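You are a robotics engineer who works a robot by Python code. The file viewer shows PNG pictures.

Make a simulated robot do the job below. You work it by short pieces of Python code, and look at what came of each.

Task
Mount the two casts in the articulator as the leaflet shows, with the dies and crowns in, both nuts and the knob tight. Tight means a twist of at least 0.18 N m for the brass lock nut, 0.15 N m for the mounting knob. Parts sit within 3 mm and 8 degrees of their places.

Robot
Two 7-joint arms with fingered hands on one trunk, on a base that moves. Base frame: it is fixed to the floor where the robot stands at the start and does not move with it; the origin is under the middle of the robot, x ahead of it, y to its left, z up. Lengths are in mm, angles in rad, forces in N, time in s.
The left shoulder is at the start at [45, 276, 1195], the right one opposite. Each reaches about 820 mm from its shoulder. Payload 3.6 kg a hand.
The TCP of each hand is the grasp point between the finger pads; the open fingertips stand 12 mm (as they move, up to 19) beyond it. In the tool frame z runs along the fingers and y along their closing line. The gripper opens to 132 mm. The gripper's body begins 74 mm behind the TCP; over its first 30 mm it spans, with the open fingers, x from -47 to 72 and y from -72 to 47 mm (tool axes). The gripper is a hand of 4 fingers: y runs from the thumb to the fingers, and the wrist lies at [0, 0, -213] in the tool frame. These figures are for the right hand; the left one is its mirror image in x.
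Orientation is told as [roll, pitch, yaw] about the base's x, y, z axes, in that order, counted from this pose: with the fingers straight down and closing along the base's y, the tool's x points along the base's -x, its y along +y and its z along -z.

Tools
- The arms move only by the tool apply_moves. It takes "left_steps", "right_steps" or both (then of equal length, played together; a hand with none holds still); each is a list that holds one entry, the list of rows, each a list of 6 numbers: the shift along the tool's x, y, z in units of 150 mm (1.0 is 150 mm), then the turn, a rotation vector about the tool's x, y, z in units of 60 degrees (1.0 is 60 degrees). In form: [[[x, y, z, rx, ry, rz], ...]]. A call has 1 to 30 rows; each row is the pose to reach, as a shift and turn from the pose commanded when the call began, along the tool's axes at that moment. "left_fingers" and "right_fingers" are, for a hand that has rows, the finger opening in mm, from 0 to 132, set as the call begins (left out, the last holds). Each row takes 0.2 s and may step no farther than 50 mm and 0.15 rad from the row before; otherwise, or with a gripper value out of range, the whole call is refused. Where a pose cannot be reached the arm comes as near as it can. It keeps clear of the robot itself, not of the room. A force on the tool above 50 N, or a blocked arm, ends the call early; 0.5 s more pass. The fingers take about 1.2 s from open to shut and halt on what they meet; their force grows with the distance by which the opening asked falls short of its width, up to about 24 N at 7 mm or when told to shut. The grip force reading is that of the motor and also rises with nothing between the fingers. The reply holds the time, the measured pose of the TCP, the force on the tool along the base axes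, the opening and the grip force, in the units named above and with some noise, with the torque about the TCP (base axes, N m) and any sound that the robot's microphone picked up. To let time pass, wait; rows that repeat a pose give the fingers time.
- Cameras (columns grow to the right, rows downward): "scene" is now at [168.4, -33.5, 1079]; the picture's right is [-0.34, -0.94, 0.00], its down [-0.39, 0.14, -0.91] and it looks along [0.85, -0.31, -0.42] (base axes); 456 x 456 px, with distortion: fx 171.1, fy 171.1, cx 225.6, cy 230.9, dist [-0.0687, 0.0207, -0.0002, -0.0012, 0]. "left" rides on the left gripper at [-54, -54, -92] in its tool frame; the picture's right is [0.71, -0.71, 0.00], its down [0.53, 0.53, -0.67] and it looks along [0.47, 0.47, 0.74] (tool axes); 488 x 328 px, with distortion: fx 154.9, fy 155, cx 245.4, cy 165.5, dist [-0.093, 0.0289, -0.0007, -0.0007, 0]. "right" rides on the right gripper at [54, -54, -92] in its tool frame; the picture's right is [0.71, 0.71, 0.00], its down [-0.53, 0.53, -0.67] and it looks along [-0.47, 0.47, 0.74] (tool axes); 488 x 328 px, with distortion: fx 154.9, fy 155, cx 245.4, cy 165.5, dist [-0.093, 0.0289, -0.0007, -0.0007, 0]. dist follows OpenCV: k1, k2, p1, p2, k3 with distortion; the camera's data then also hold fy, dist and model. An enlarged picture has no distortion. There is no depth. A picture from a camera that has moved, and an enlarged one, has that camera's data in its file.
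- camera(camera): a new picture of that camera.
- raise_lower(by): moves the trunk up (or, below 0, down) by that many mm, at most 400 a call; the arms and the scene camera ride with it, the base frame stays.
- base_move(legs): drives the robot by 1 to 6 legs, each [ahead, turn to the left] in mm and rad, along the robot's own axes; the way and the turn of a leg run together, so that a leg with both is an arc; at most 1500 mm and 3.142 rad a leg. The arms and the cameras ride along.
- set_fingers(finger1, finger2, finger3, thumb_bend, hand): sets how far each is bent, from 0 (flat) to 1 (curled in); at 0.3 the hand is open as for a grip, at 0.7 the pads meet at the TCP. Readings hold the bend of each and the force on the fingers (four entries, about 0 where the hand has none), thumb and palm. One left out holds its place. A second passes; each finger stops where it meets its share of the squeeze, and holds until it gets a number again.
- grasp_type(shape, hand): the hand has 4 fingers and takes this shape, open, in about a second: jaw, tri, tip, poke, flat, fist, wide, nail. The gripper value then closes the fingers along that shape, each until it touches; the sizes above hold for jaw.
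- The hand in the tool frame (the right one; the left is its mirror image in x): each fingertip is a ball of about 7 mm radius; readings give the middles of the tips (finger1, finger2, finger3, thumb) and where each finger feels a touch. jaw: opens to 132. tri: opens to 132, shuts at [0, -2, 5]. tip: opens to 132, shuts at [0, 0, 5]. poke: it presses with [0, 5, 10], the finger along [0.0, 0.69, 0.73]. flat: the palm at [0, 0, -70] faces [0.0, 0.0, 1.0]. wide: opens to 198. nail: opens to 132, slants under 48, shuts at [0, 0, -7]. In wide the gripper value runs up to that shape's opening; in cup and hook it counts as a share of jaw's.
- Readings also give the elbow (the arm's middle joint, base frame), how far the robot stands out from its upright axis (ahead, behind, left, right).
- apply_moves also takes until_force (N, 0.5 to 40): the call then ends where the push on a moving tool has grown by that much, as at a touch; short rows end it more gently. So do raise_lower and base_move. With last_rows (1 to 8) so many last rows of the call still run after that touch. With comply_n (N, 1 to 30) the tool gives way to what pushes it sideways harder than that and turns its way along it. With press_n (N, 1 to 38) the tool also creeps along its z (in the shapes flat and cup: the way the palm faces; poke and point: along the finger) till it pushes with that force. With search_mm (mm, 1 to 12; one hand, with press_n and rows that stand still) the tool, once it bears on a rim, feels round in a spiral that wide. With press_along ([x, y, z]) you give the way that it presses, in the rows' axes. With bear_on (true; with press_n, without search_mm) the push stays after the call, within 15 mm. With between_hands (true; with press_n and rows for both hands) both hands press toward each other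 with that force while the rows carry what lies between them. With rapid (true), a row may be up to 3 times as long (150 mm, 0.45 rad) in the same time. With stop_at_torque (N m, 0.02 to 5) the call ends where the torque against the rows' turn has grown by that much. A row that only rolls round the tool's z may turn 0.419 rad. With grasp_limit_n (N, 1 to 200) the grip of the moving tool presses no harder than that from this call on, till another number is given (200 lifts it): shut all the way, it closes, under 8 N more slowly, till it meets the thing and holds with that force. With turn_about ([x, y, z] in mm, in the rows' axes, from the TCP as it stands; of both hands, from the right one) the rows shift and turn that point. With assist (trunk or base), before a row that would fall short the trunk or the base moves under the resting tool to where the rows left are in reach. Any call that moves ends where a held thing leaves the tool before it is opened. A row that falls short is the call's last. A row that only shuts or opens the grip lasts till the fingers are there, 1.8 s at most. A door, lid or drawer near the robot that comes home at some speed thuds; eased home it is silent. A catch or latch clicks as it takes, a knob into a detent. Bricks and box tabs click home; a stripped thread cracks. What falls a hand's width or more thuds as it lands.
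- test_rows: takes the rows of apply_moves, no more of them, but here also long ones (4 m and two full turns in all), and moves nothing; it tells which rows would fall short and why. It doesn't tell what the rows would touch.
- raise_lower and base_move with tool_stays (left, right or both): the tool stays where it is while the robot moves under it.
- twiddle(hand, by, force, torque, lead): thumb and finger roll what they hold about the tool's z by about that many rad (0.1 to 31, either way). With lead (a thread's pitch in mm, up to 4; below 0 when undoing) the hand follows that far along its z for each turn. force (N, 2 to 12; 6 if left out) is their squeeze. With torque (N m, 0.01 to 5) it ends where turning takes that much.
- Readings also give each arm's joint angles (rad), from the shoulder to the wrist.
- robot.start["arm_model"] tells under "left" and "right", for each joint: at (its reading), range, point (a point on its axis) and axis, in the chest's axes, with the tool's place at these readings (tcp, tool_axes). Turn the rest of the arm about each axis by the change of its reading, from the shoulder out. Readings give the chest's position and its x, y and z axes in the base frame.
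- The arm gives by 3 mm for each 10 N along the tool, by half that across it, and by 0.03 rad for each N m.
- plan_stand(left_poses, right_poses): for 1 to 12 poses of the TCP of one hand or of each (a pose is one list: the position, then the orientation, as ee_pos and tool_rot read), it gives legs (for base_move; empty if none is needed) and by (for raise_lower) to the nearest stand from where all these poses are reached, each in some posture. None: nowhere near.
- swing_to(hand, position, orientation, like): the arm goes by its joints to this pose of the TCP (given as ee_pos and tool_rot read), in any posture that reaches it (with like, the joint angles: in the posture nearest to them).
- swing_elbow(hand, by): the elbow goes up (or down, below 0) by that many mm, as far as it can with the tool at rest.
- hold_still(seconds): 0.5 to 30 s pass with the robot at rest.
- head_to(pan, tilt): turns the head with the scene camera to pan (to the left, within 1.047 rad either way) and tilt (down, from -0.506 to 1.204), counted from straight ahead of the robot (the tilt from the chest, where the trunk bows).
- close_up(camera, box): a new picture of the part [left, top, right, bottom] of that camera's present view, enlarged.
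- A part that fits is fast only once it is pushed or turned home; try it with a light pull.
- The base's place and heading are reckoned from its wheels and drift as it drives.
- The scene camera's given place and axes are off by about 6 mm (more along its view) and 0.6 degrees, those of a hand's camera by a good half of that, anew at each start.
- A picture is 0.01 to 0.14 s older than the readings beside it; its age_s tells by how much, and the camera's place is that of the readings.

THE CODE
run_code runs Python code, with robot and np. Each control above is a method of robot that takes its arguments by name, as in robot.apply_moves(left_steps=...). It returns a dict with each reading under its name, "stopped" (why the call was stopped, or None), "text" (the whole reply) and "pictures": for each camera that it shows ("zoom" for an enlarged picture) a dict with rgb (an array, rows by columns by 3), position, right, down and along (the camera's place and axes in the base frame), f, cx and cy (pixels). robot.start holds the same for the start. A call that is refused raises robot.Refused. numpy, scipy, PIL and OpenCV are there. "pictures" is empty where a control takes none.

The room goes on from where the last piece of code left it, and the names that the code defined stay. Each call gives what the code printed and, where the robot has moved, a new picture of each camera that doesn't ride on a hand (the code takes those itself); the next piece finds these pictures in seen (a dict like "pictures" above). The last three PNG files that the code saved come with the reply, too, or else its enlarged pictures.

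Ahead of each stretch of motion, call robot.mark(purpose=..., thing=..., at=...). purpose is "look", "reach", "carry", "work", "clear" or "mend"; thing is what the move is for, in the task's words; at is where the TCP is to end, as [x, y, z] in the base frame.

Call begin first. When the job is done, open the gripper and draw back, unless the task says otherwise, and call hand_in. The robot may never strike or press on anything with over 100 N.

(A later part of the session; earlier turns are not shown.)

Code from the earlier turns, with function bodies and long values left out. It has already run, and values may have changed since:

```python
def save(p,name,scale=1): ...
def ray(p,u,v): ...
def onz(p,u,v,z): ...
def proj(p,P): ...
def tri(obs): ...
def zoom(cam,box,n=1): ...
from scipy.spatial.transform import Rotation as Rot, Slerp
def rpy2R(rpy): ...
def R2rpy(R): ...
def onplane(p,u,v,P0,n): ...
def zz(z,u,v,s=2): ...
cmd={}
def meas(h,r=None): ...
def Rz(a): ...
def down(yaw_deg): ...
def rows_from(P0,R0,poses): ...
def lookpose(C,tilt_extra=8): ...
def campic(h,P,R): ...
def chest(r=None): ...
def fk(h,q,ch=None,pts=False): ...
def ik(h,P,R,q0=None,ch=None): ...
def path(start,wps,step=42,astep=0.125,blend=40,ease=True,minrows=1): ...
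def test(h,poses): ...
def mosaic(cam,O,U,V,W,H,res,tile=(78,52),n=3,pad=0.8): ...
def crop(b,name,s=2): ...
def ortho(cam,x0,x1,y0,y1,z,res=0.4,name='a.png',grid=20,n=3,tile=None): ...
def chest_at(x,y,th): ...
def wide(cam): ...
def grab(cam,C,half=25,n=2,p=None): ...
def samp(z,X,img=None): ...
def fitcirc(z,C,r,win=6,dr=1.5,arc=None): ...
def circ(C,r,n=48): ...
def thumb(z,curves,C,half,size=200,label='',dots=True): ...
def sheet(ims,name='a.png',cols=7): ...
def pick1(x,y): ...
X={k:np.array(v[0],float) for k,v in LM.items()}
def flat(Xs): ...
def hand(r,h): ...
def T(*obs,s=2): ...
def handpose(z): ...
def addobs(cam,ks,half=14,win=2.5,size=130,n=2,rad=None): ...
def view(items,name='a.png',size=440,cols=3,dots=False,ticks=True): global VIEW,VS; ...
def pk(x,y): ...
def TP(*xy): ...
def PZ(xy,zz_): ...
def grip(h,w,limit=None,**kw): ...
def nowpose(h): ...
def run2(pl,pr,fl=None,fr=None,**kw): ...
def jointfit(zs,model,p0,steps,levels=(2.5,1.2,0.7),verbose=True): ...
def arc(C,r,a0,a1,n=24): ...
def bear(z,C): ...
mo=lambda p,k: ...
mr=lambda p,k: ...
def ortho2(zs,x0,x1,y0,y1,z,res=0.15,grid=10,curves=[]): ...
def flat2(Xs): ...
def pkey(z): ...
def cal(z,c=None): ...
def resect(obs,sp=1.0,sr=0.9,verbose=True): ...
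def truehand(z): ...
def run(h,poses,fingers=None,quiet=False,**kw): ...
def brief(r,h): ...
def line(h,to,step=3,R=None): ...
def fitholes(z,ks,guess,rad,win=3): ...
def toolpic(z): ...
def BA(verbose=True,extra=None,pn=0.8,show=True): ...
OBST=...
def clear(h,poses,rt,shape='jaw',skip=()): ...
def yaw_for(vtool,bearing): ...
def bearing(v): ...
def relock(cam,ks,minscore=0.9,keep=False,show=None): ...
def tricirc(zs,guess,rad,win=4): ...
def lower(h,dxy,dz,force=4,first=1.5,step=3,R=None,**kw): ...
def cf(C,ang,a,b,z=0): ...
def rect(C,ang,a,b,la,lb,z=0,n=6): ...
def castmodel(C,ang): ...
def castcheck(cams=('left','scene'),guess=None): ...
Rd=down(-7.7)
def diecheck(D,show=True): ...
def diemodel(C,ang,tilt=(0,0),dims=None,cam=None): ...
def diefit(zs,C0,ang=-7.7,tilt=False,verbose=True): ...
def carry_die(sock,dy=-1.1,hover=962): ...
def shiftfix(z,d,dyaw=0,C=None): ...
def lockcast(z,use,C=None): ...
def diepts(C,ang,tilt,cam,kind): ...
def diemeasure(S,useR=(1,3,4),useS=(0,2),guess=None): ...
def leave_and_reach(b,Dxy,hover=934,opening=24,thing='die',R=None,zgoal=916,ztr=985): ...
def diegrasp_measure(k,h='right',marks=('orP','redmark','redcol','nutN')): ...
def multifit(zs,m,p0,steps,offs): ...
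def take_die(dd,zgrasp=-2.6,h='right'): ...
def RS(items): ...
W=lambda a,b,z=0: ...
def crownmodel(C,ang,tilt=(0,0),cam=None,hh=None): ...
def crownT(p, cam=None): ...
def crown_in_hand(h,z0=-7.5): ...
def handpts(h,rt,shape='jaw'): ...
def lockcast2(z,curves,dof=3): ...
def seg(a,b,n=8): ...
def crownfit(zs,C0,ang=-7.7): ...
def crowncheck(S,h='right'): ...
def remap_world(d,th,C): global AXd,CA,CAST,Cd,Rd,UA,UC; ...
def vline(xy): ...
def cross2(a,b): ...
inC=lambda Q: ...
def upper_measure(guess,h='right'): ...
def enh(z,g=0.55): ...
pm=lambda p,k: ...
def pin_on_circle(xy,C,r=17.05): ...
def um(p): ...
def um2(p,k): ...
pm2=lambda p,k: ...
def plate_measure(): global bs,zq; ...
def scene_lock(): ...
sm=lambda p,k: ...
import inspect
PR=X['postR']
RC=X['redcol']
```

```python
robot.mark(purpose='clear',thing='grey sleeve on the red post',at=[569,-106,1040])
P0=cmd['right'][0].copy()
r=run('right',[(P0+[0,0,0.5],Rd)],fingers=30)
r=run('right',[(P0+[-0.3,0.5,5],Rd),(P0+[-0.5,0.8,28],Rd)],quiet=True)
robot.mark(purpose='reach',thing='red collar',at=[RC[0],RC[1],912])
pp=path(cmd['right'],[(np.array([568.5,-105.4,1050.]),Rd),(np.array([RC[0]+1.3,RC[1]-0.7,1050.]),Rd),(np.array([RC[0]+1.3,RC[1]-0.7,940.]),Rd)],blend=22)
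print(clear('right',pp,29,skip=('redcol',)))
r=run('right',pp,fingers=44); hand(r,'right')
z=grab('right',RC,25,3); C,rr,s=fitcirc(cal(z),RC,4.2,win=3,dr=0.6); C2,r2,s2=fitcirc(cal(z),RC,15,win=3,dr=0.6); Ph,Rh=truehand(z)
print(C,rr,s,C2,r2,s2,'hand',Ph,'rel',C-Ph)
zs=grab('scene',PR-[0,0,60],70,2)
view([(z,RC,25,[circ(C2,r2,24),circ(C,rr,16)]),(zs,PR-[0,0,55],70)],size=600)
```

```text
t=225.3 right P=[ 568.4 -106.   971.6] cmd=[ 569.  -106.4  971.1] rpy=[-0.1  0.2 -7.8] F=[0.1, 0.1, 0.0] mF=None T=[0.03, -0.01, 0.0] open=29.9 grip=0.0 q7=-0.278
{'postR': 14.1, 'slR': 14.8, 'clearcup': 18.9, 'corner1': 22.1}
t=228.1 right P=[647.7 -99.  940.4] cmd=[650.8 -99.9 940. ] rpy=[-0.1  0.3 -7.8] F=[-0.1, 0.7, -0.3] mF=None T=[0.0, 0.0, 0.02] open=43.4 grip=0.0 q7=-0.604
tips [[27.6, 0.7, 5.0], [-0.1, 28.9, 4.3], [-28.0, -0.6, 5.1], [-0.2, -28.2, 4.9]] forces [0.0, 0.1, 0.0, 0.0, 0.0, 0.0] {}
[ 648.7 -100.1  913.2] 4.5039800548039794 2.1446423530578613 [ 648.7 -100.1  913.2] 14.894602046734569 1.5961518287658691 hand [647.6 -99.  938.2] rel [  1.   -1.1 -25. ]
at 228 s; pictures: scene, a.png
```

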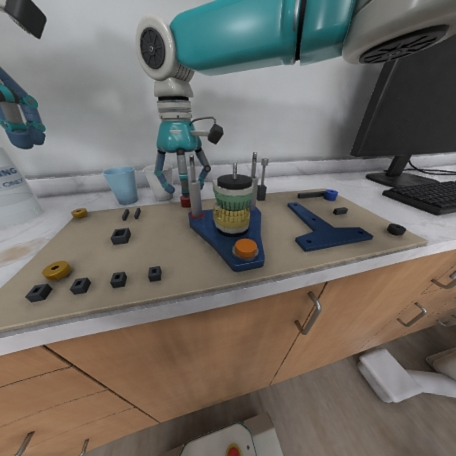

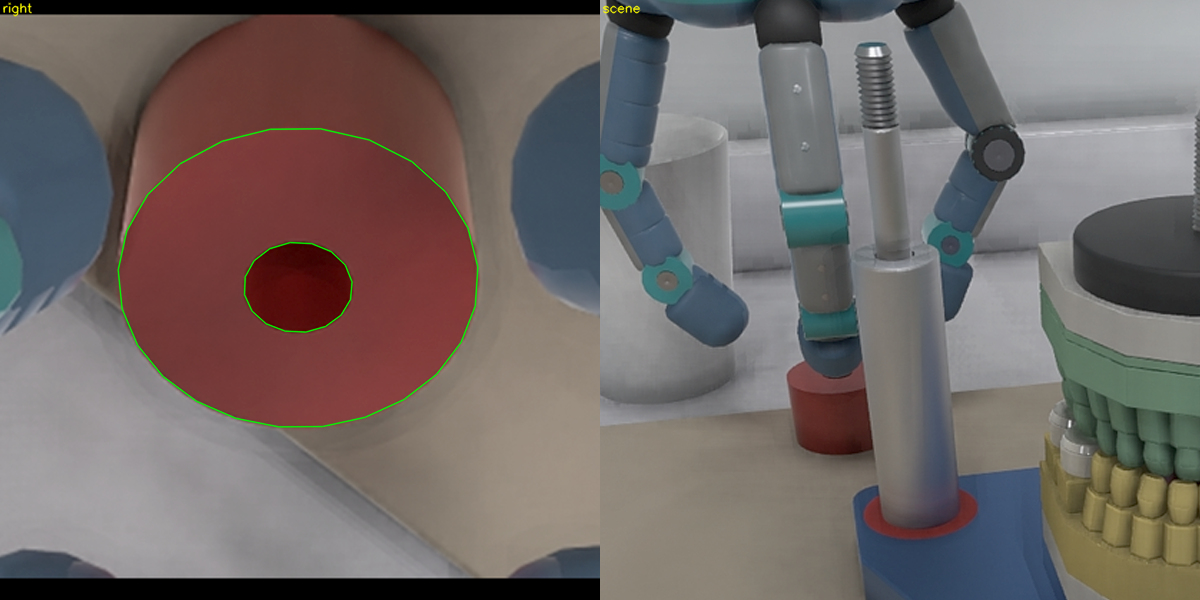

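```python
P=cmd['right'][0]+[0.8,-1.3,0]
r=run('right',[(np.array([P[0],P[1],z]),Rd) for z in (928,916.5,913)])
r=grip('right',0,8)
```

```text
t=229.0 right P=[649.3 -99.7 913.9] cmd=[ 651.6 -101.2  913. ] rpy=[-0.1  0.2 -7.8] F=[0.1, 0.3, -0.3] mF=None T=[-0.01, 0.0, 0.0] open=43.4 grip=0.0 q7=-0.623
t=230.3 right P=[ 649.5 -100.2  914.4] cmd=[ 651.6 -101.2  913. ] rpy=[-0.1  0.2 -7.8] F=[-0.1, 0.2, 0.0] mF=[0.02, -0.07, 0.18] T=[0.02, 0.01, 0.03] open=23.9 grip=6.0 q7=-0.623
tips [[19.4, -0.3, 6.0], [-0.5, 20.7, 6.1], [-20.3, -0.6, 5.1], [0.1, -19.0, 5.6]] forces [2.1, 3.3, 1.4, 0.0, 3.6, 0.0] {'right_touch': [[15.1, -0.5, 7.1], [1.2, 16.0, 6.4], [-15.0, 1.6, 5.0], [-1.1, -14.2, 6.2]]}
at 230 s; pictures: scene
```

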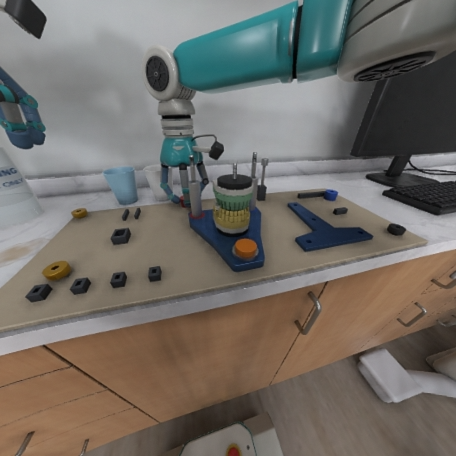

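```python
OBST.pop('redcol',None)
robot.mark(purpose='carry',thing='red collar onto the red post',at=[568.8,-106.2,994])
P=cmd['right'][0].copy(); tgt=np.array([568.8,-106.2,1042.5])
pp=[(P+[0,0,2],Rd),(P+[0,0,9],Rd)]+path((P+[0,0,9],Rd),[(np.array([P[0],P[1],1058.]),Rd),(np.array([tgt[0],tgt[1],1058.]),Rd),(tgt,Rd)],blend=24)
print(clear('right',pp,20),test('right',pp))
r=run('right',pp); hand(r,'right')
C=PR+[0,0,2]
zs=grab('scene',C+[0,0,8],35,3); zr=grab('right',C+[0,0,10],30,3)
view([(zs,C+[0,0,8],30),(zr,C+[0,0,10],30)],size=600)
```

```text
{'postR': 16.8, 'slR': 18.1, 'clearcup': 19.2} every row is in reach
t=232.7 right P=[ 566.6 -105.6 1045.1] cmd=[ 568.8 -106.2 1042.5] rpy=[-0.1  0.2 -7.9] F=[-0.5, 0.2, 0.3] mF=None T=[0.0, -0.01, 0.03] open=23.7 grip=8.2 q7=-0.278
tips [[18.9, 0.5, 5.0], [0.2, 19.0, 6.2], [-19.2, 0.2, 3.6], [0.3, -18.6, 5.6]] forces [6.2, 8.0, 5.6, 0.1, 7.8, 0.1] {'right_touch': [[14.2, -0.7, 4.7], [0.9, 15.9, 6.1], [-13.8, 1.9, 3.5], [-1.0, -14.6, 4.6]]}
at 233 s; pictures: scene, a.png
```

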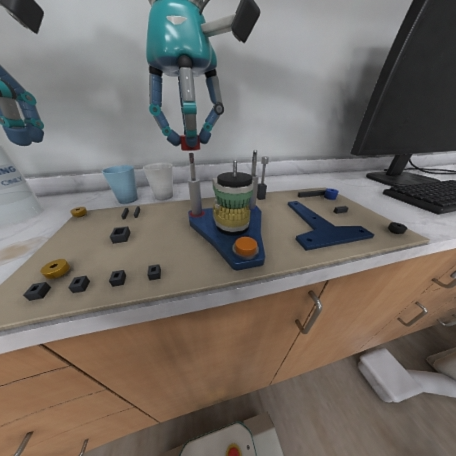

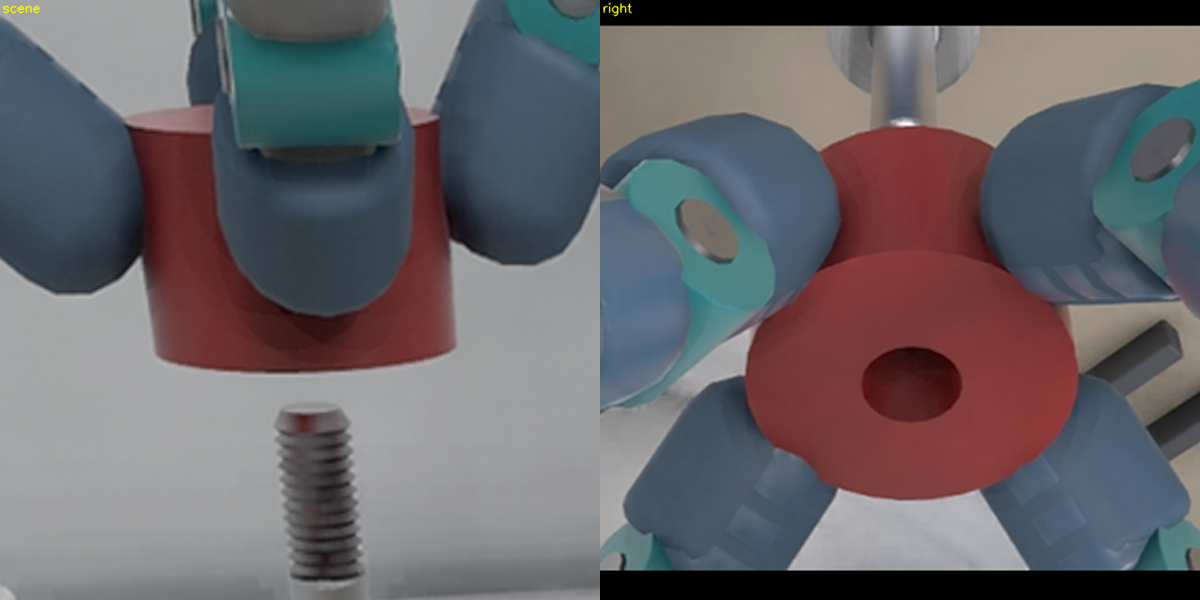

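```python
r=lower('right',(1.2,0.0),51,force=7,first=2,step=3.5)
```

```text
t=235.1 right P=[ 569.1 -105.  1020.9] cmd=[ 570.  -106.2 1020. ] rpy=[-0.1  0.2 -7.8] F=[-0.8, 0.0, 0.5] mF=None T=[-0.02, 0.0, 0.01] open=24.0 grip=8.1 q7=-0.281
   stopped in row 10 (right hand): the force on the tool changed by as much as was asked; the commanded pose now lies on the row's line, as far along as the tool got
went down 22.5
tips [[18.9, 0.5, 5.0], [0.2, 18.7, 4.9], [-19.2, 0.2, 3.6], [-0.5, -18.4, 6.0]] forces [7.1, 8.0, 6.1, 0.1, 8.0, 0.0] {'right_touch': [[14.8, -1.3, 5.0], [0.8, 15.0, 4.3], [-14.1, 1.0, 3.9], [-0.8, -14.2, 4.9]]}
at 235 s; pictures: scene
```

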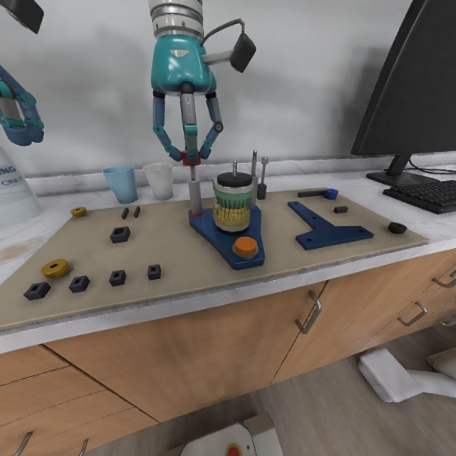

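```python
r=lower('right',(-0.3,0.0),28.5,force=6,first=3,step=4.5)
```

```text
t=237.0 right P=[ 568.9 -105.5  993.1] cmd=[ 569.7 -106.2  991.5] rpy=[-0.1  0.1 -7.8] F=[-0.9, 0.2, 3.6] mF=None T=[-0.02, -0.01, 0.0] open=24.0 grip=7.6 q7=-0.278
went down 28.5
tips [[18.9, 0.5, 5.0], [0.2, 18.7, 4.9], [-19.2, 0.2, 3.6], [0.0, -17.8, 5.0]] forces [7.2, 8.0, 6.1, 0.1, 8.7, 0.0] {'right_touch': [[14.9, -1.1, 5.2], [1.1, 15.3, 4.7], [-13.8, 1.9, 4.0], [-0.8, -14.0, 5.1]]}
at 237 s; pictures: scene
```

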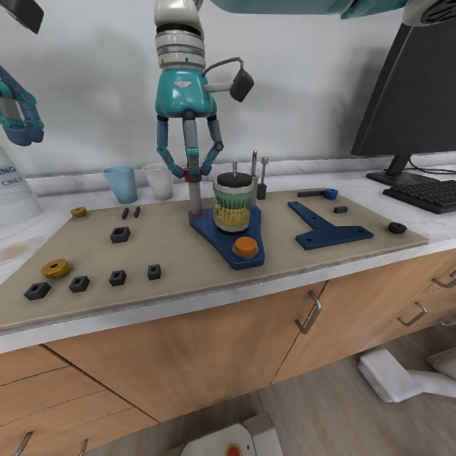

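```python
BC=X['bluecol']
zs=grab('scene',BC+[10,25,-8],70,3)
g=[seg([x,-520,893.3],[x,-360,893.3]) for x in (540,560,580,600)]+[seg([520,y,893.3],[620,y,893.3]) for y in (-480,-460,-440,-420,-400,-380)]
view([(zs,BC+[10,25,-8],60,[circ(BC,15,24)]),(zs,BC+[10,25,-8],60,g)],size=700)
```

```text
at 237 s; pictures: a.png
```

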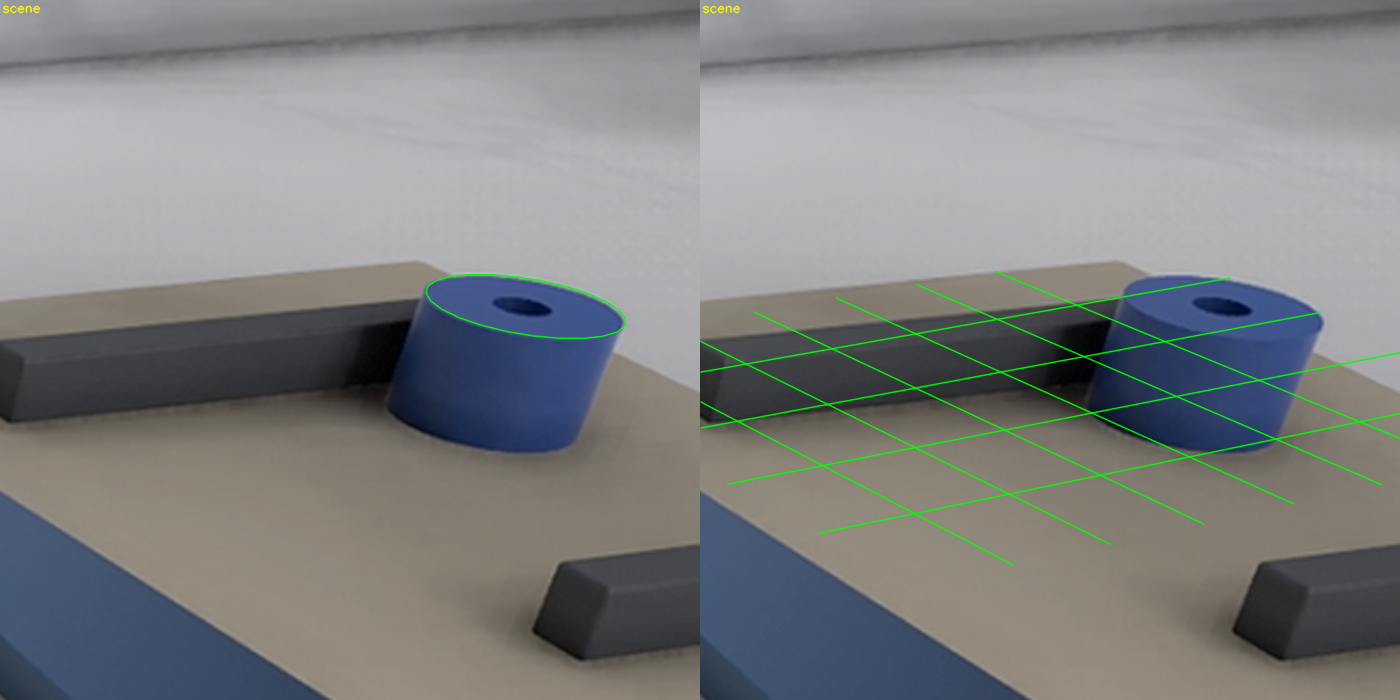

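```python
zs=grab('scene',[480,-420,895],130,3)
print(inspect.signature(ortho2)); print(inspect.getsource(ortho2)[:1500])
view([(zs,[480,-410,895],125)],size=1000)
```

```text
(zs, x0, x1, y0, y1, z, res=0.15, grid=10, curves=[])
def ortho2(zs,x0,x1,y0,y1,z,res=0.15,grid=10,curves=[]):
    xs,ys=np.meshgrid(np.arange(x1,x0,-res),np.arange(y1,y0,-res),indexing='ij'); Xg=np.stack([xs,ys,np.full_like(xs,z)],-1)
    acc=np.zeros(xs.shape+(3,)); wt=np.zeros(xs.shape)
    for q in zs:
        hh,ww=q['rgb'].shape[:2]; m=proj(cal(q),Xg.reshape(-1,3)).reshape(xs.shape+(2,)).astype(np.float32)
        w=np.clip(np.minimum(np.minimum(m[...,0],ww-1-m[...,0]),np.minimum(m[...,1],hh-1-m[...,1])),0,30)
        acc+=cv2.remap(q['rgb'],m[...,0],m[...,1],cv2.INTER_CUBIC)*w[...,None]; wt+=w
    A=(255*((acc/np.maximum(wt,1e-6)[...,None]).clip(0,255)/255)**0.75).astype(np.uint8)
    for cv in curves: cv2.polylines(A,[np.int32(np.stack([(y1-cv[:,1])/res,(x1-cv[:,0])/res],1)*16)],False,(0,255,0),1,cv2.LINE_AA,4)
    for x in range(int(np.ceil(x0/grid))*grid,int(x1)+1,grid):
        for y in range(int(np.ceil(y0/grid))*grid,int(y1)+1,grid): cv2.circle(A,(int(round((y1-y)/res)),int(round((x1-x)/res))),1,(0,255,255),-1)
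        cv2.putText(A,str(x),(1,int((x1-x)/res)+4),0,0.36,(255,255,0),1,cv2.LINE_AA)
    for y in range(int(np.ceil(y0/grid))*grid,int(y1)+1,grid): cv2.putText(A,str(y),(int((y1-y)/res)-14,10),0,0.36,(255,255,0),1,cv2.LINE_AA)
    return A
at 237 s; pictures: a.png
```

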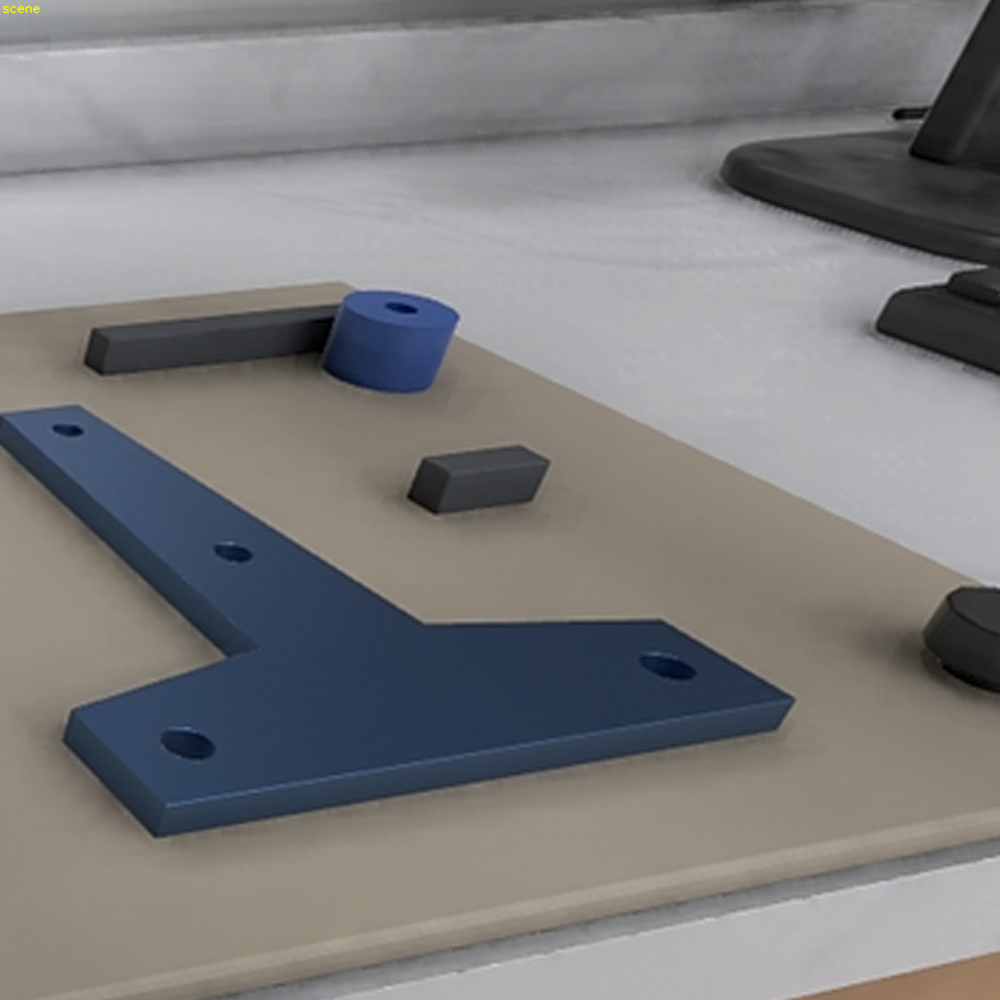

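```python
for n,xy,zz in [('short bl',(407,496),893.3),('short br',(435,514),893.3),('short r',(532,501),893.3),('long l',(84,363),893.3),('long n',(101,375),893.3),('long r',(322,351),893.3),
  ('arm c1',(163,806),901),('arm c2',(795,698),901),('arm c3',(662,620),901),('arm c4',(426,624),901),('arm c5',(80,405),901),('arm c6',(0,413),901),('arm c7',(254,651),901),('arm c8',(71,711),901),('A',(188,744),901),('B',(668,666),901),('C',(233,551),901),('D',(67,429),901),('bc',(401,307),913.2)]:
    print(n,PZ(xy,zz))
```

```text
short bl [ 492.3 -393.6  893.3]
short br [ 482.7 -391.8  893.3]
short r [ 478.7 -420.6  893.3]
long l [ 591.1 -377.1  893.3]
long n [ 582.  -375.5  893.3]
long r [ 571.6 -451.6  893.3]
arm c1 [ 412.7 -237.1  901. ]
arm c2 [ 392.9 -375.9  901. ]
arm c3 [ 421.7 -380.   901. ]
arm c4 [ 439.  -332.4  901. ]
arm c5 [ 554.2 -341.3  901. ]
arm c6 [ 558.  -317.7  901. ]
arm c7 [ 444.5 -290.7  901. ]
arm c8 [ 441.6 -241.6  901. ]
A [ 425.1 -254.7  901. ]
B [ 409.6 -364.   901. ]
C [ 477.6 -318.4  901. ]
D [ 543.3 -327.6  901. ]
bc [ 553.8 -453.9  913.2]
at 237 s; pictures: none, as the robot has not moved
```

```python
OBST['colR']=(567.5,-104.5,15,994.5)
robot.mark(purpose='clear',thing='red collar',at=[569,-106,1050])
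P0=cmd['right'][0].copy()
r=run('right',[(P0+[0,0,1.0],Rd)],fingers=44)
R2=down(-3)
pp=[(cmd['right'][0]+[-0.3,0.3,6],Rd)]
pp+=path(pp[0],[(np.array([569,-105.6,1056.]),Rd),(np.array([556,-300.,1056.]),Rd),(np.array([BC[0]+1.5,BC[1]-0.3,1000.]),R2),(np.array([BC[0]+1.5,BC[1]-0.3,942.]),R2)],blend=30)
print(len(pp),clear('right',pp,29,skip=('bluecol',)),test('right',pp), r['right_opening'])
```

```text
t=237.9 right P=[ 567.9 -105.7  992.7] cmd=[ 569.7 -106.2  992.5] rpy=[-0.1  0.2 -7.8] F=[0.4, 0.1, 0.1] mF=None T=[-0.03, 0.0, 0.03] open=36.1 grip=0.1 q7=-0.278
14 {'colR': 4.2, 'postR': 14.6, 'slR': 15.0, 'corner1': 18.1, 'stack': 24.7} every row is in reach 36.1
at 238 s; pictures: scene
```

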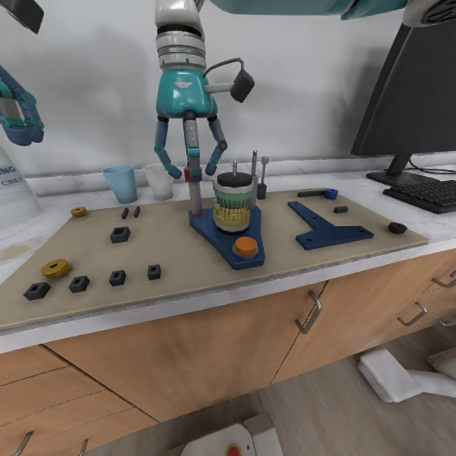

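```python
robot.mark(purpose='reach',thing='blue collar',at=[BC[0],BC[1],912])
r=run('right',pp)
r=robot.grasp_type(shape='tip',hand='right'); hand(r,'right')
z=grab('right',BC,32,3); C,rr,s=fitcirc(cal(z),BC,4.5,win=3,dr=0.6); C2,r2,s2=fitcirc(cal(z),BC,15,win=3,dr=0.6); Ph,Rh=truehand(z)
print(C,rr,s,C2,r2,s2,'hand',Ph,'rel',C-Ph)
zs=grab('scene',PR-[0,0,40],60,2)
view([(z,BC,32,[circ(C2,r2,24),circ(C,rr,16)]),(zs,PR-[0,0,40],50)],size=600)
```

```text
t=241.8 right P=[ 553.8 -452.6  943.7] cmd=[ 554.7 -454.   942. ] rpy=[-0.1 -0.1 -3. ] F=[0.8, 0.6, 0.0] mF=None T=[-0.02, 0.0, -0.02] open=43.5 grip=0.1 q7=-1.061
tips [[93.4, 0.3, -6.6], [-0.9, 72.2, 6.5], [-92.4, 0.2, -6.3], [-0.4, -72.8, 5.6]] forces [0.0, 0.0, 0.1, 0.0, 0.0, 0.1] {}
[ 552.8 -452.3  913.2] 4.498117197644833 2.20188045501709 [ 552.9 -452.4  913.2] 15.027840165694474 1.5464452505111694 hand [ 553.1 -452.3  942.4] rel [ -0.3  -0.  -29.2]
at 243 s; pictures: scene, a.png
```

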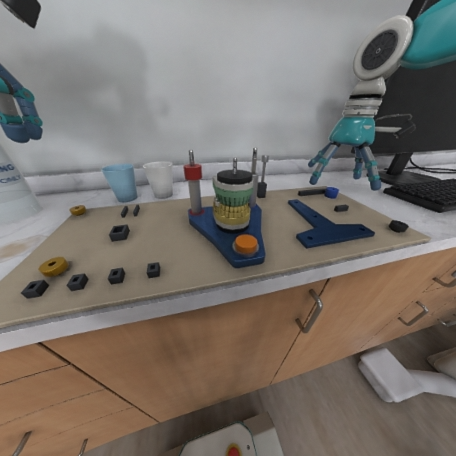

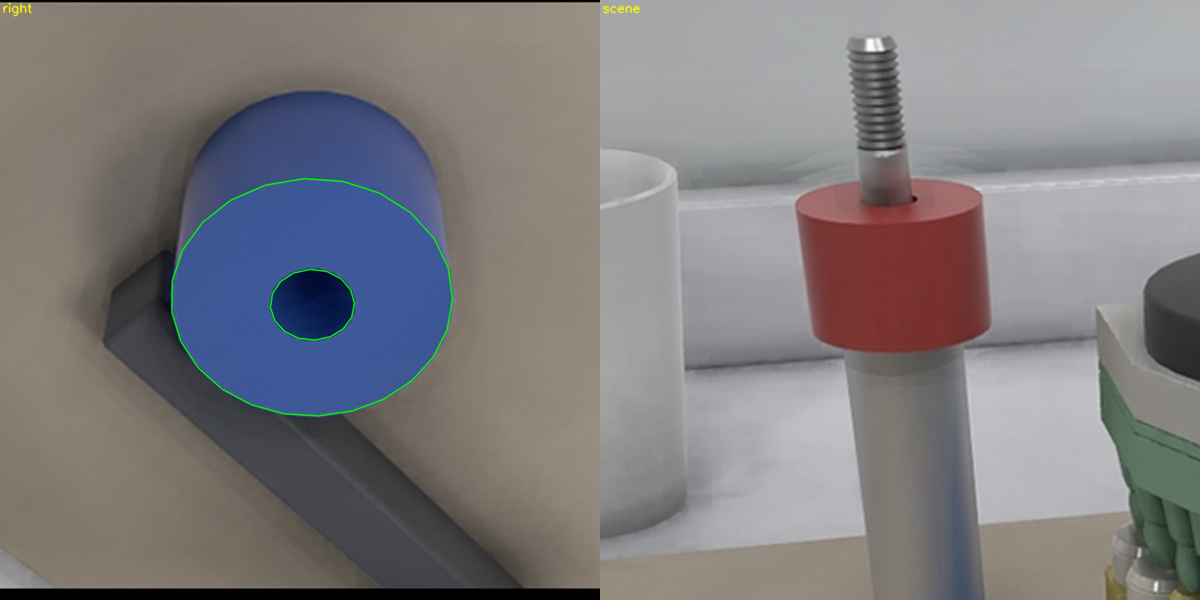

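```python
P=cmd['right'][0]+[-0.2,0,0]
r=run('right',[(np.array([P[0],P[1],z]),R2) for z in (937,928,919,913.5,911.5)],fingers=44); hand(r,'right')
r=grip('right',0,10)
```

```text
t=244.2 right P=[ 554.6 -452.6  913.3] cmd=[ 554.5 -454.   911.5] rpy=[-0.1 -0.1 -3. ] F=[-0.6, -0.3, -0.8] mF=None T=[0.01, 0.0, -0.03] open=57.5 grip=0.1 q7=-1.065
tips [[96.4, 0.0, -10.7], [0.0, 30.9, 6.0], [-95.8, -0.1, -8.8], [-0.3, -39.7, 5.3]] forces [0.1, 0.0, 0.0, 0.0, 0.1, 0.0] {}
t=246.2 right P=[ 554.6 -452.5  913.3] cmd=[ 554.5 -454.   911.5] rpy=[-0.1 -0.1 -3. ] F=[0.5, 0.3, 0.1] mF=[0.03, 0.21, 0.01] T=[0.0, 0.01, 0.0] open=23.8 grip=10.0 q7=-1.065
tips [[86.7, 0.5, -2.7], [0.5, 16.2, 4.2], [-88.1, 0.2, -3.4], [0.1, -20.9, 5.3]] forces [0.0, 9.8, 0.0, 0.0, 9.8, 0.0] {'right_touch': [None, [-0.3, 12.6, 5.2], None, [-0.2, -15.7, 5.2]]}
at 246 s; pictures: scene
```

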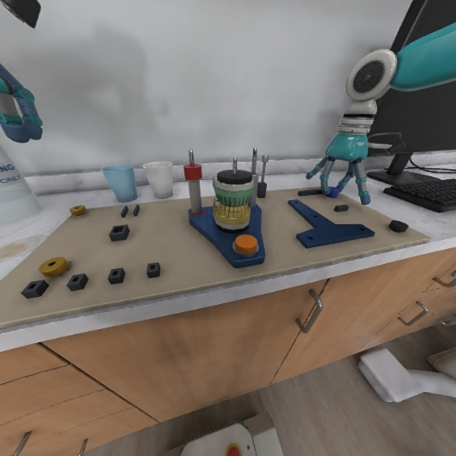

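```python
OBST.pop('bluecol',None); PB=X['postB']
robot.mark(purpose='carry',thing='blue collar onto the blue post',at=[553,-213,994])
P=cmd['right'][0].copy(); tgt=np.array([553.3,-212.5,1042.0])
pp=[(P+[0,0,3],R2),(P+[0,0,14],R2)]+path((P+[0,0,14],R2),[(np.array([P[0],P[1],985.]),R2),(np.array([tgt[0],-320,1057.]),Rd),(np.array([tgt[0],tgt[1],1057.]),Rd),(tgt,Rd)],blend=28)
print(len(pp),clear('right',pp,19,'tip'),test('right',pp))
r=run('right',pp); hand(r,'right')
C=PB+[0,0,2]
zs=grab('scene',C+[0,0,8],35,3); zr=grab('right',C+[0,0,10],35,3)
view([(zs,C+[0,0,8],30),(zr,C+[0,0,10],30)],size=600)
```

```text
12 {'postB': 15.9} every row is in reach
t=249.1 right P=[ 551.4 -211.4 1044.4] cmd=[ 553.3 -212.5 1042. ] rpy=[-0.3  0.2 -7.6] F=[0.2, -0.5, -1.0] mF=None T=[0.02, 0.02, -0.03] open=23.8 grip=10.1 q7=-0.377
tips [[76.9, 0.0, 3.4], [0.5, 16.2, 4.2], [-74.8, 0.0, 3.9], [0.1, -20.9, 5.3]] forces [0.1, 9.6, 0.0, 0.1, 9.7, 0.0] {'right_touch': [None, [0.4, 12.1, 4.9], None, [-0.2, -15.8, 4.6]]}
at 249 s; pictures: scene, a.png
```

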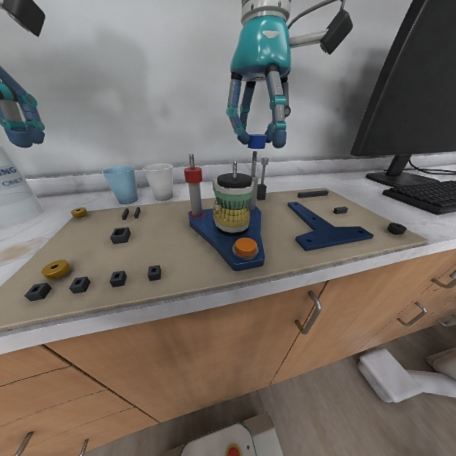

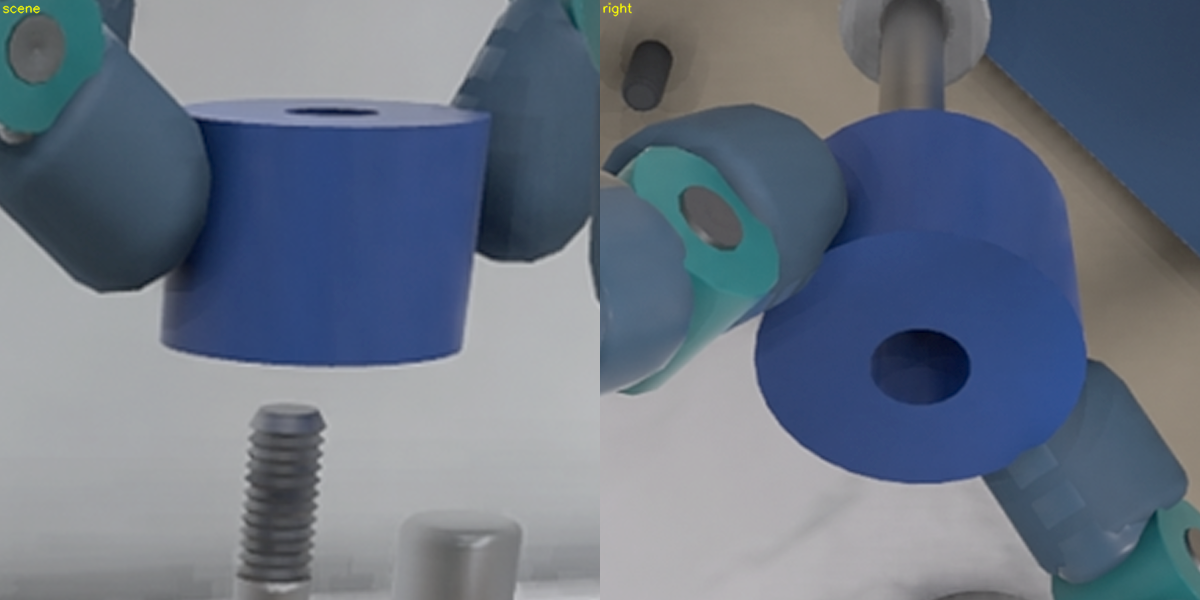

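```python
def boff(pairs,T):
    "pairs: [(xy of held axis, xy of target axis)] picks in the last view(); T approx target; returns held-target (dx,dy)"
    A=[];b=[]
    for a,t in pairs:
        za,ua,va=pk(*a); zt_,ut,vt=pk(*t); zc=cal(za)
        da=ray(zc,ua,va); dt=ray(cal(zt_),ut,vt)
        da=da[-1] if isinstance(da,tuple) else da; dt=dt[-1] if isinstance(dt,tuple) else dt
        ba=np.arctan2(da[1],da[0]); bt=np.arctan2(dt[1],dt[0]); D=np.linalg.norm((np.array(T)-zc['position'])[:2])
        A.append([-np.sin(bt),np.cos(bt)]); b.append(D*np.sin(ba-bt)); print(za['cam'],'bearing',round(np.degrees(bt),1),'left by',round(b[-1],2))
    return np.linalg.lstsq(np.array(A),np.array(b),rcond=None)[0]
print(boff([((312,343),(289,412)),((921,365),(912,100))],PB))
```

```text
scene bearing -30.7 left by -1.67
right bearing 35.9 left by 1.28
[-2.7 -0.4]
at 249 s; pictures: none, as the robot has not moved
```

```python
P=cmd['right'][0].copy(); d=np.array([2.4,0.4,0])
zz=[1,2.5,5,8.5,12,15.5,19,22,25,29,33.5,38,42.5,47,50.5]
r=run('right',[(P+d-[0,0,z],Rd) for z in zz],until_force=8); hand(r,'right')
```

```text
t=252.6 right P=[ 554.8 -210.7  992.9] cmd=[ 555.7 -212.1  991.5] rpy=[-0.2  0.2 -7.6] F=[-0.4, -1.2, 0.1] mF=None T=[0.01, 0.02, -0.01] open=24.2 grip=10.1 q7=-0.38
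tips [[76.9, 0.0, 3.4], [-0.2, 14.4, 5.5], [-74.8, 0.0, 3.9], [0.1, -20.9, 5.3]] forces [0.0, 9.4, 0.0, 0.0, 10.0, 0.0] {'right_touch': [None, [-0.6, 11.0, 5.2], None, [0.3, -15.8, 5.0]]}
at 253 s; pictures: scene
```

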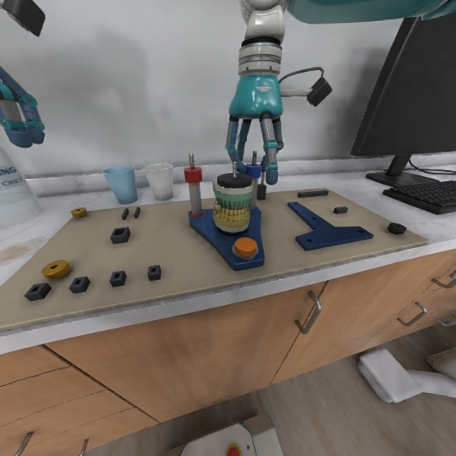

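```python
zs=grab('scene',PB-[0,0,35],35,3); zr=grab('right',PB-[0,0,35],35,2)
view([(zs,PB-[0,0,35],32),(zr,PB-[0,0,35],32)],size=600)
A_,B_=X['armA'],X['armB']; M=(A_+B_)/2; v=(A_-B_)[:2]; print(np.linalg.norm(v),np.linalg.norm((PR-PB)[:2])); v/=np.linalg.norm(v); u=np.array([v[1],-v[0]]); print('stem bearing',np.degrees(np.arctan2(u[1],u[0])))
for n,p in dict(c1=(412.7,-237.1),c2=(392.9,-375.9),c3=(421.7,-380),c4=(439,-332.4),c5=(554.2,-341.3),c6=(558,-317.7),c7=(444.5,-290.7),c8=(441.6,-241.6),C=X['armC'][:2],D=(543.3,-327.6)).items():
    d=np.array(p)-M[:2]; print(n,round(d@u,1),round(d@v,1))
```

```text
110.39447343119608 110.23565858007612
stem bearing -7.97230021301973
c1 -14.6 71.3
c2 -14.9 -68.9
c3 14.2 -69.0
c4 24.7 -19.5
c5 140.0 -12.3
c6 140.5 11.6
c7 24.4 22.6
c8 14.7 70.8
C 60.3 -0.0
D 127.3 -0.2
at 253 s; pictures: a.png
```

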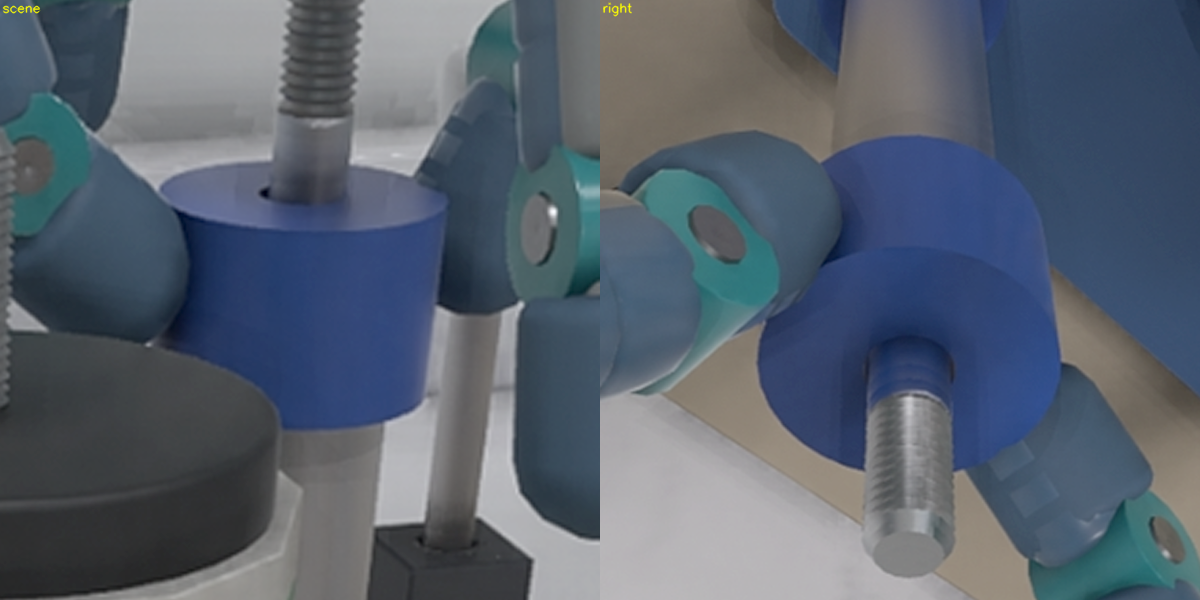

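```python
OBST['colB']=(552.2,-213.7,15,994.5)
robot.mark(purpose='clear',thing='blue collar',at=[555,-212,1050])
P0=cmd['right'][0].copy()
r=run('right',[(P0+[0,0,0.3],Rd)],fingers=48); hand(r,'right')
G=M[:2]+4.5*u; R37=down(37); print(G)
pp=[(cmd['right'][0]+[-0.5,-0.5,6],Rd)]
pp+=path(pp[0],[(np.array([554,-213.6,1054.]),Rd),(np.array([500,-275.,1050.]),down(12)),(np.array([G[0]+1,G[1]-0.8,985.]),R37),(np.array([G[0]+1,G[1]-0.8,936.]),R37)],blend=26)
print(len(pp),clear('right',pp,31,'tip'),test('right',pp), r['right_opening'])
c0=cmd['right']; cmd['right']=pp[-1]; print(clear('right',pp[-1:],73,'jaw'),clear('right',[(pp[-1][0]-[0,0,33],R37)],47,'jaw')); cmd['right']=c0
```

```text
t=254.6 right P=[ 554.7 -211.2  992.8] cmd=[ 555.7 -212.1  991.8] rpy=[-0.2  0.2 -7.6] F=[0.6, -0.1, 0.0] mF=None T=[0.02, -0.02, 0.02] open=48.2 grip=0.2 q7=-0.38
tips [[96.2, 0.3, -9.6], [0.3, 31.1, 5.5], [-95.1, -0.1, -9.5], [0.0, -30.7, 5.0]] forces [0.0, 0.1, 0.0, 0.0, 0.0, 0.0] {}
[ 421.7 -310.3]
12 {'colB': 6.8, 'slB': 16.5, 'stack': 17.5, 'postB': 17.8, 'uplate': 20.2} every row is in reach 48.2
{} {}
at 255 s; pictures: scene
```

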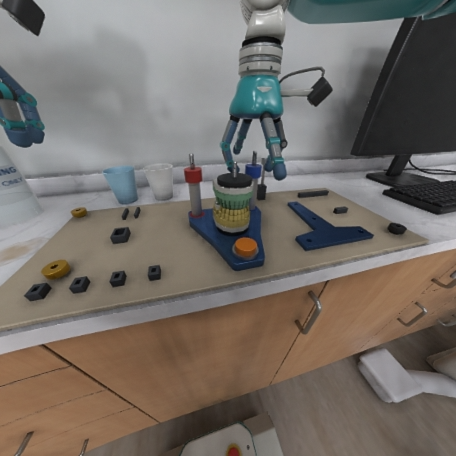

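```python
robot.mark(purpose='reach',thing='upper arm',at=[G[0],G[1],903])
r=run('right',pp)
r=robot.grasp_type(shape='jaw',hand='right'); hand(r,'right')
pw=wide('right'); its=[]; HH={}
for k,rad in (('armA',4.7),('armB',4.7),('armC',4.1)):
    z=grab('right',X[k],14,3); C,rr,s=fitcirc(cal(z),X[k],rad,win=3,dr=0.6); Ph,Rh=truehand(z); HH[k]=C
    print(k,C,round(rr,2),round(s,2),C-X[k]); its.append((z,X[k],14,[circ(C,rr,24)]))
print(Ph)
view(its,size=400)
from PIL import Image
Image.fromarray(pw['rgb']).resize((976,656),Image.LANCZOS).save('b.png')
```

```text
t=257.5 right P=[ 419.8 -311.4  937.8] cmd=[ 422.7 -311.1  936. ] rpy=[ 0.1  0.1 37.2] F=[-0.4, -0.2, -0.9] mF=None T=[-0.03, 0.04, 0.01] open=48.2 grip=0.0 q7=-1.091
tips [[74.6, -0.2, 5.2], [0.3, 70.2, 6.3], [-73.8, 0.3, 5.5], [-0.6, -72.4, 4.4]] forces [0.1, 0.1, 0.1, 0.0, 0.0, 0.1] {}
armA [ 425.  -251.1  900.9] 4.89 1.78 [0.1 3.9 0. ]
armB [ 409.2 -363.3  900.9] 4.2 1.89 [-0.4  1.1  0. ]
armC [ 477.6 -315.4  900.9] 4.24 1.81 [0.6 2.6 0. ]
[ 419.6 -310.   937.8]
at 258 s; pictures: scene, a.png, b.png
```

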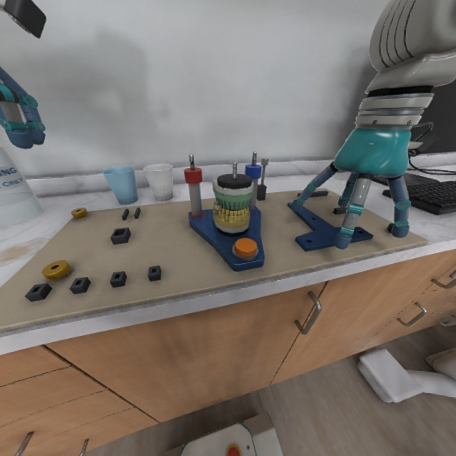

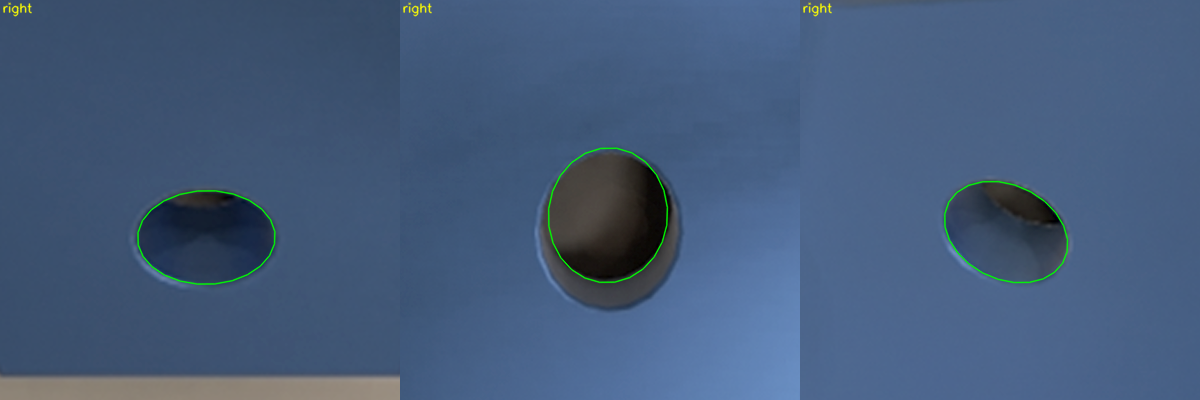

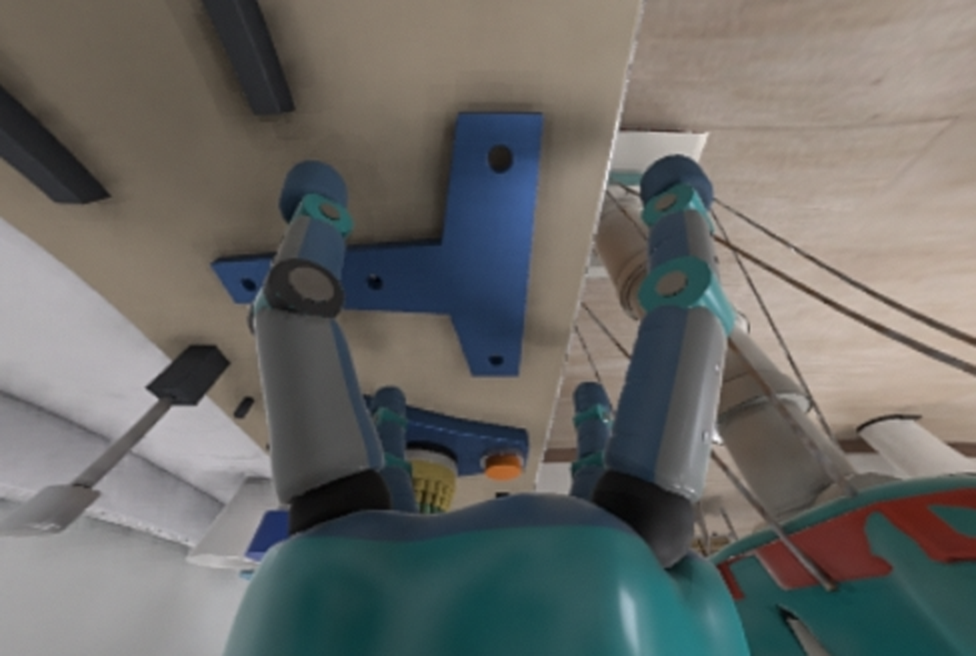

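```python
from scipy.optimize import least_squares
def armfit(obs,p0,free=(0,1,2,3)):
    "obs: [(z,(a,b),u,v)] ; pose in world via cal(z): centre of post line top, stem bearing, pitch, roll"
    def pts(p,ab):
        R=Rot.from_euler('ZYX',[p[3],p[4],p[5]],degrees=True).as_matrix(); return p[:3]+R@np.r_[ab,0][:3]
    p0=np.array(p0,float)
    def res(q):
        p=p0.copy(); p[list(free)]=q
        return np.concatenate([(proj(cal(z),pts(p,ab))[0]-[uu,vv])*np.linalg.norm(pts(p,ab)-cal(z)['position'])/z['f'] for z,ab,uu,vv in obs])
    o=least_squares(res,p0[list(free)]); p=p0.copy(); p[list(free)]=o.x; print('res mm',o.fun.round(2)); return p
zA,zB,zC=[i[0] for i in its]
obs=[(zA,(0,55),*proj(cal(zA),HH['armA'])[0]),(zB,(0,-55),*pk(609.5,229.5)[1:]),(zC,(60,0),*proj(cal(zC),HH['armC'])[0])]
p=armfit(obs,[*M,-8,0,0]); print(p)
Gm=p[:3]+4.5*np.array([np.cos(np.radians(p[3])),np.sin(np.radians(p[3])),0]); print('rel',Gm-Ph, 'hand yaw',np.degrees(R2rpy(Rh)))
```

```text
res mm [ 0.  -0.1  0.   0.  -0.1  0. ]
[ 416.8 -308.5  903.6   -8.1    0.     0. ]
rel [  1.7   0.9 -34.2] hand yaw [ 0.1  0.1 37.2]
at 258 s; pictures: none, as the robot has not moved
```

```python
P=cmd['right'][0]+[1.6,0.9,0]
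r=run('right',[(P-[0,0,z],R37) for z in (3,9,16,22,25)],fingers=80); hand(r,'right')
r=lower('right',(0,0),11,force=5,first=1.5,step=1.5)
```

```text
t=259.9 right P=[ 423.  -309.9  913.1] cmd=[ 424.3 -310.2  911. ] rpy=[ 0.1  0.2 37.1] F=[-0.2, -0.9, 0.4] mF=None T=[0.0, -0.02, -0.01] open=80.0 grip=0.0 q7=-1.089
tips [[44.3, -0.2, 5.2], [-0.6, 44.2, 5.2], [-44.0, 0.3, 5.1], [0.2, -48.9, 5.5]] forces [0.1, 0.0, 0.0, 0.1, 0.0, 0.0] {}
t=261.9 right P=[ 422.9 -310.3  905.1] cmd=[ 424.3 -310.2  904.9] rpy=[ 0.1  0.1 37.1] F=[0.4, -1.1, 3.7] mF=None T=[0.1, -0.13, -0.07] open=79.9 grip=0.1 q7=-1.089
   stopped in row 7 (right hand): the force on the tool changed by as much as was asked; the commanded pose now lies on the row's line, as far along as the tool got
went down 6.1
tips [[47.6, -0.8, 5.2], [0.0, 46.9, 5.1], [-45.8, -0.2, 4.5], [0.1, -47.2, 5.6]] forces [0.1, 0.1, 3.5, 0.1, 0.0, 0.0] {'right_touch': [None, None, [-48.5, 0.3, 12.8], None]}
at 262 s; pictures: scene
```

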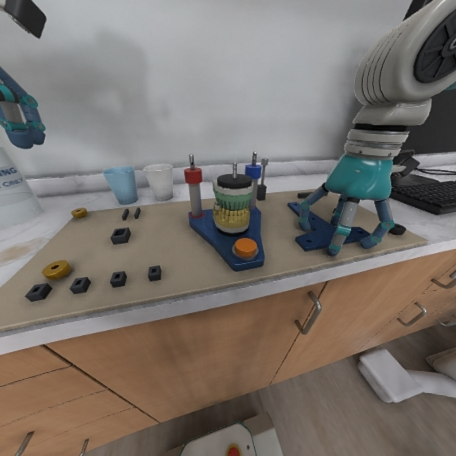

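```python
Gw=np.r_[G,897]
zs=grab('scene',Gw,60,3); zr=grab('right',Gw,65,3)
view([(zs,Gw,55),(zr,Gw,60)],size=750)
```

```text
at 262 s; pictures: a.png
```

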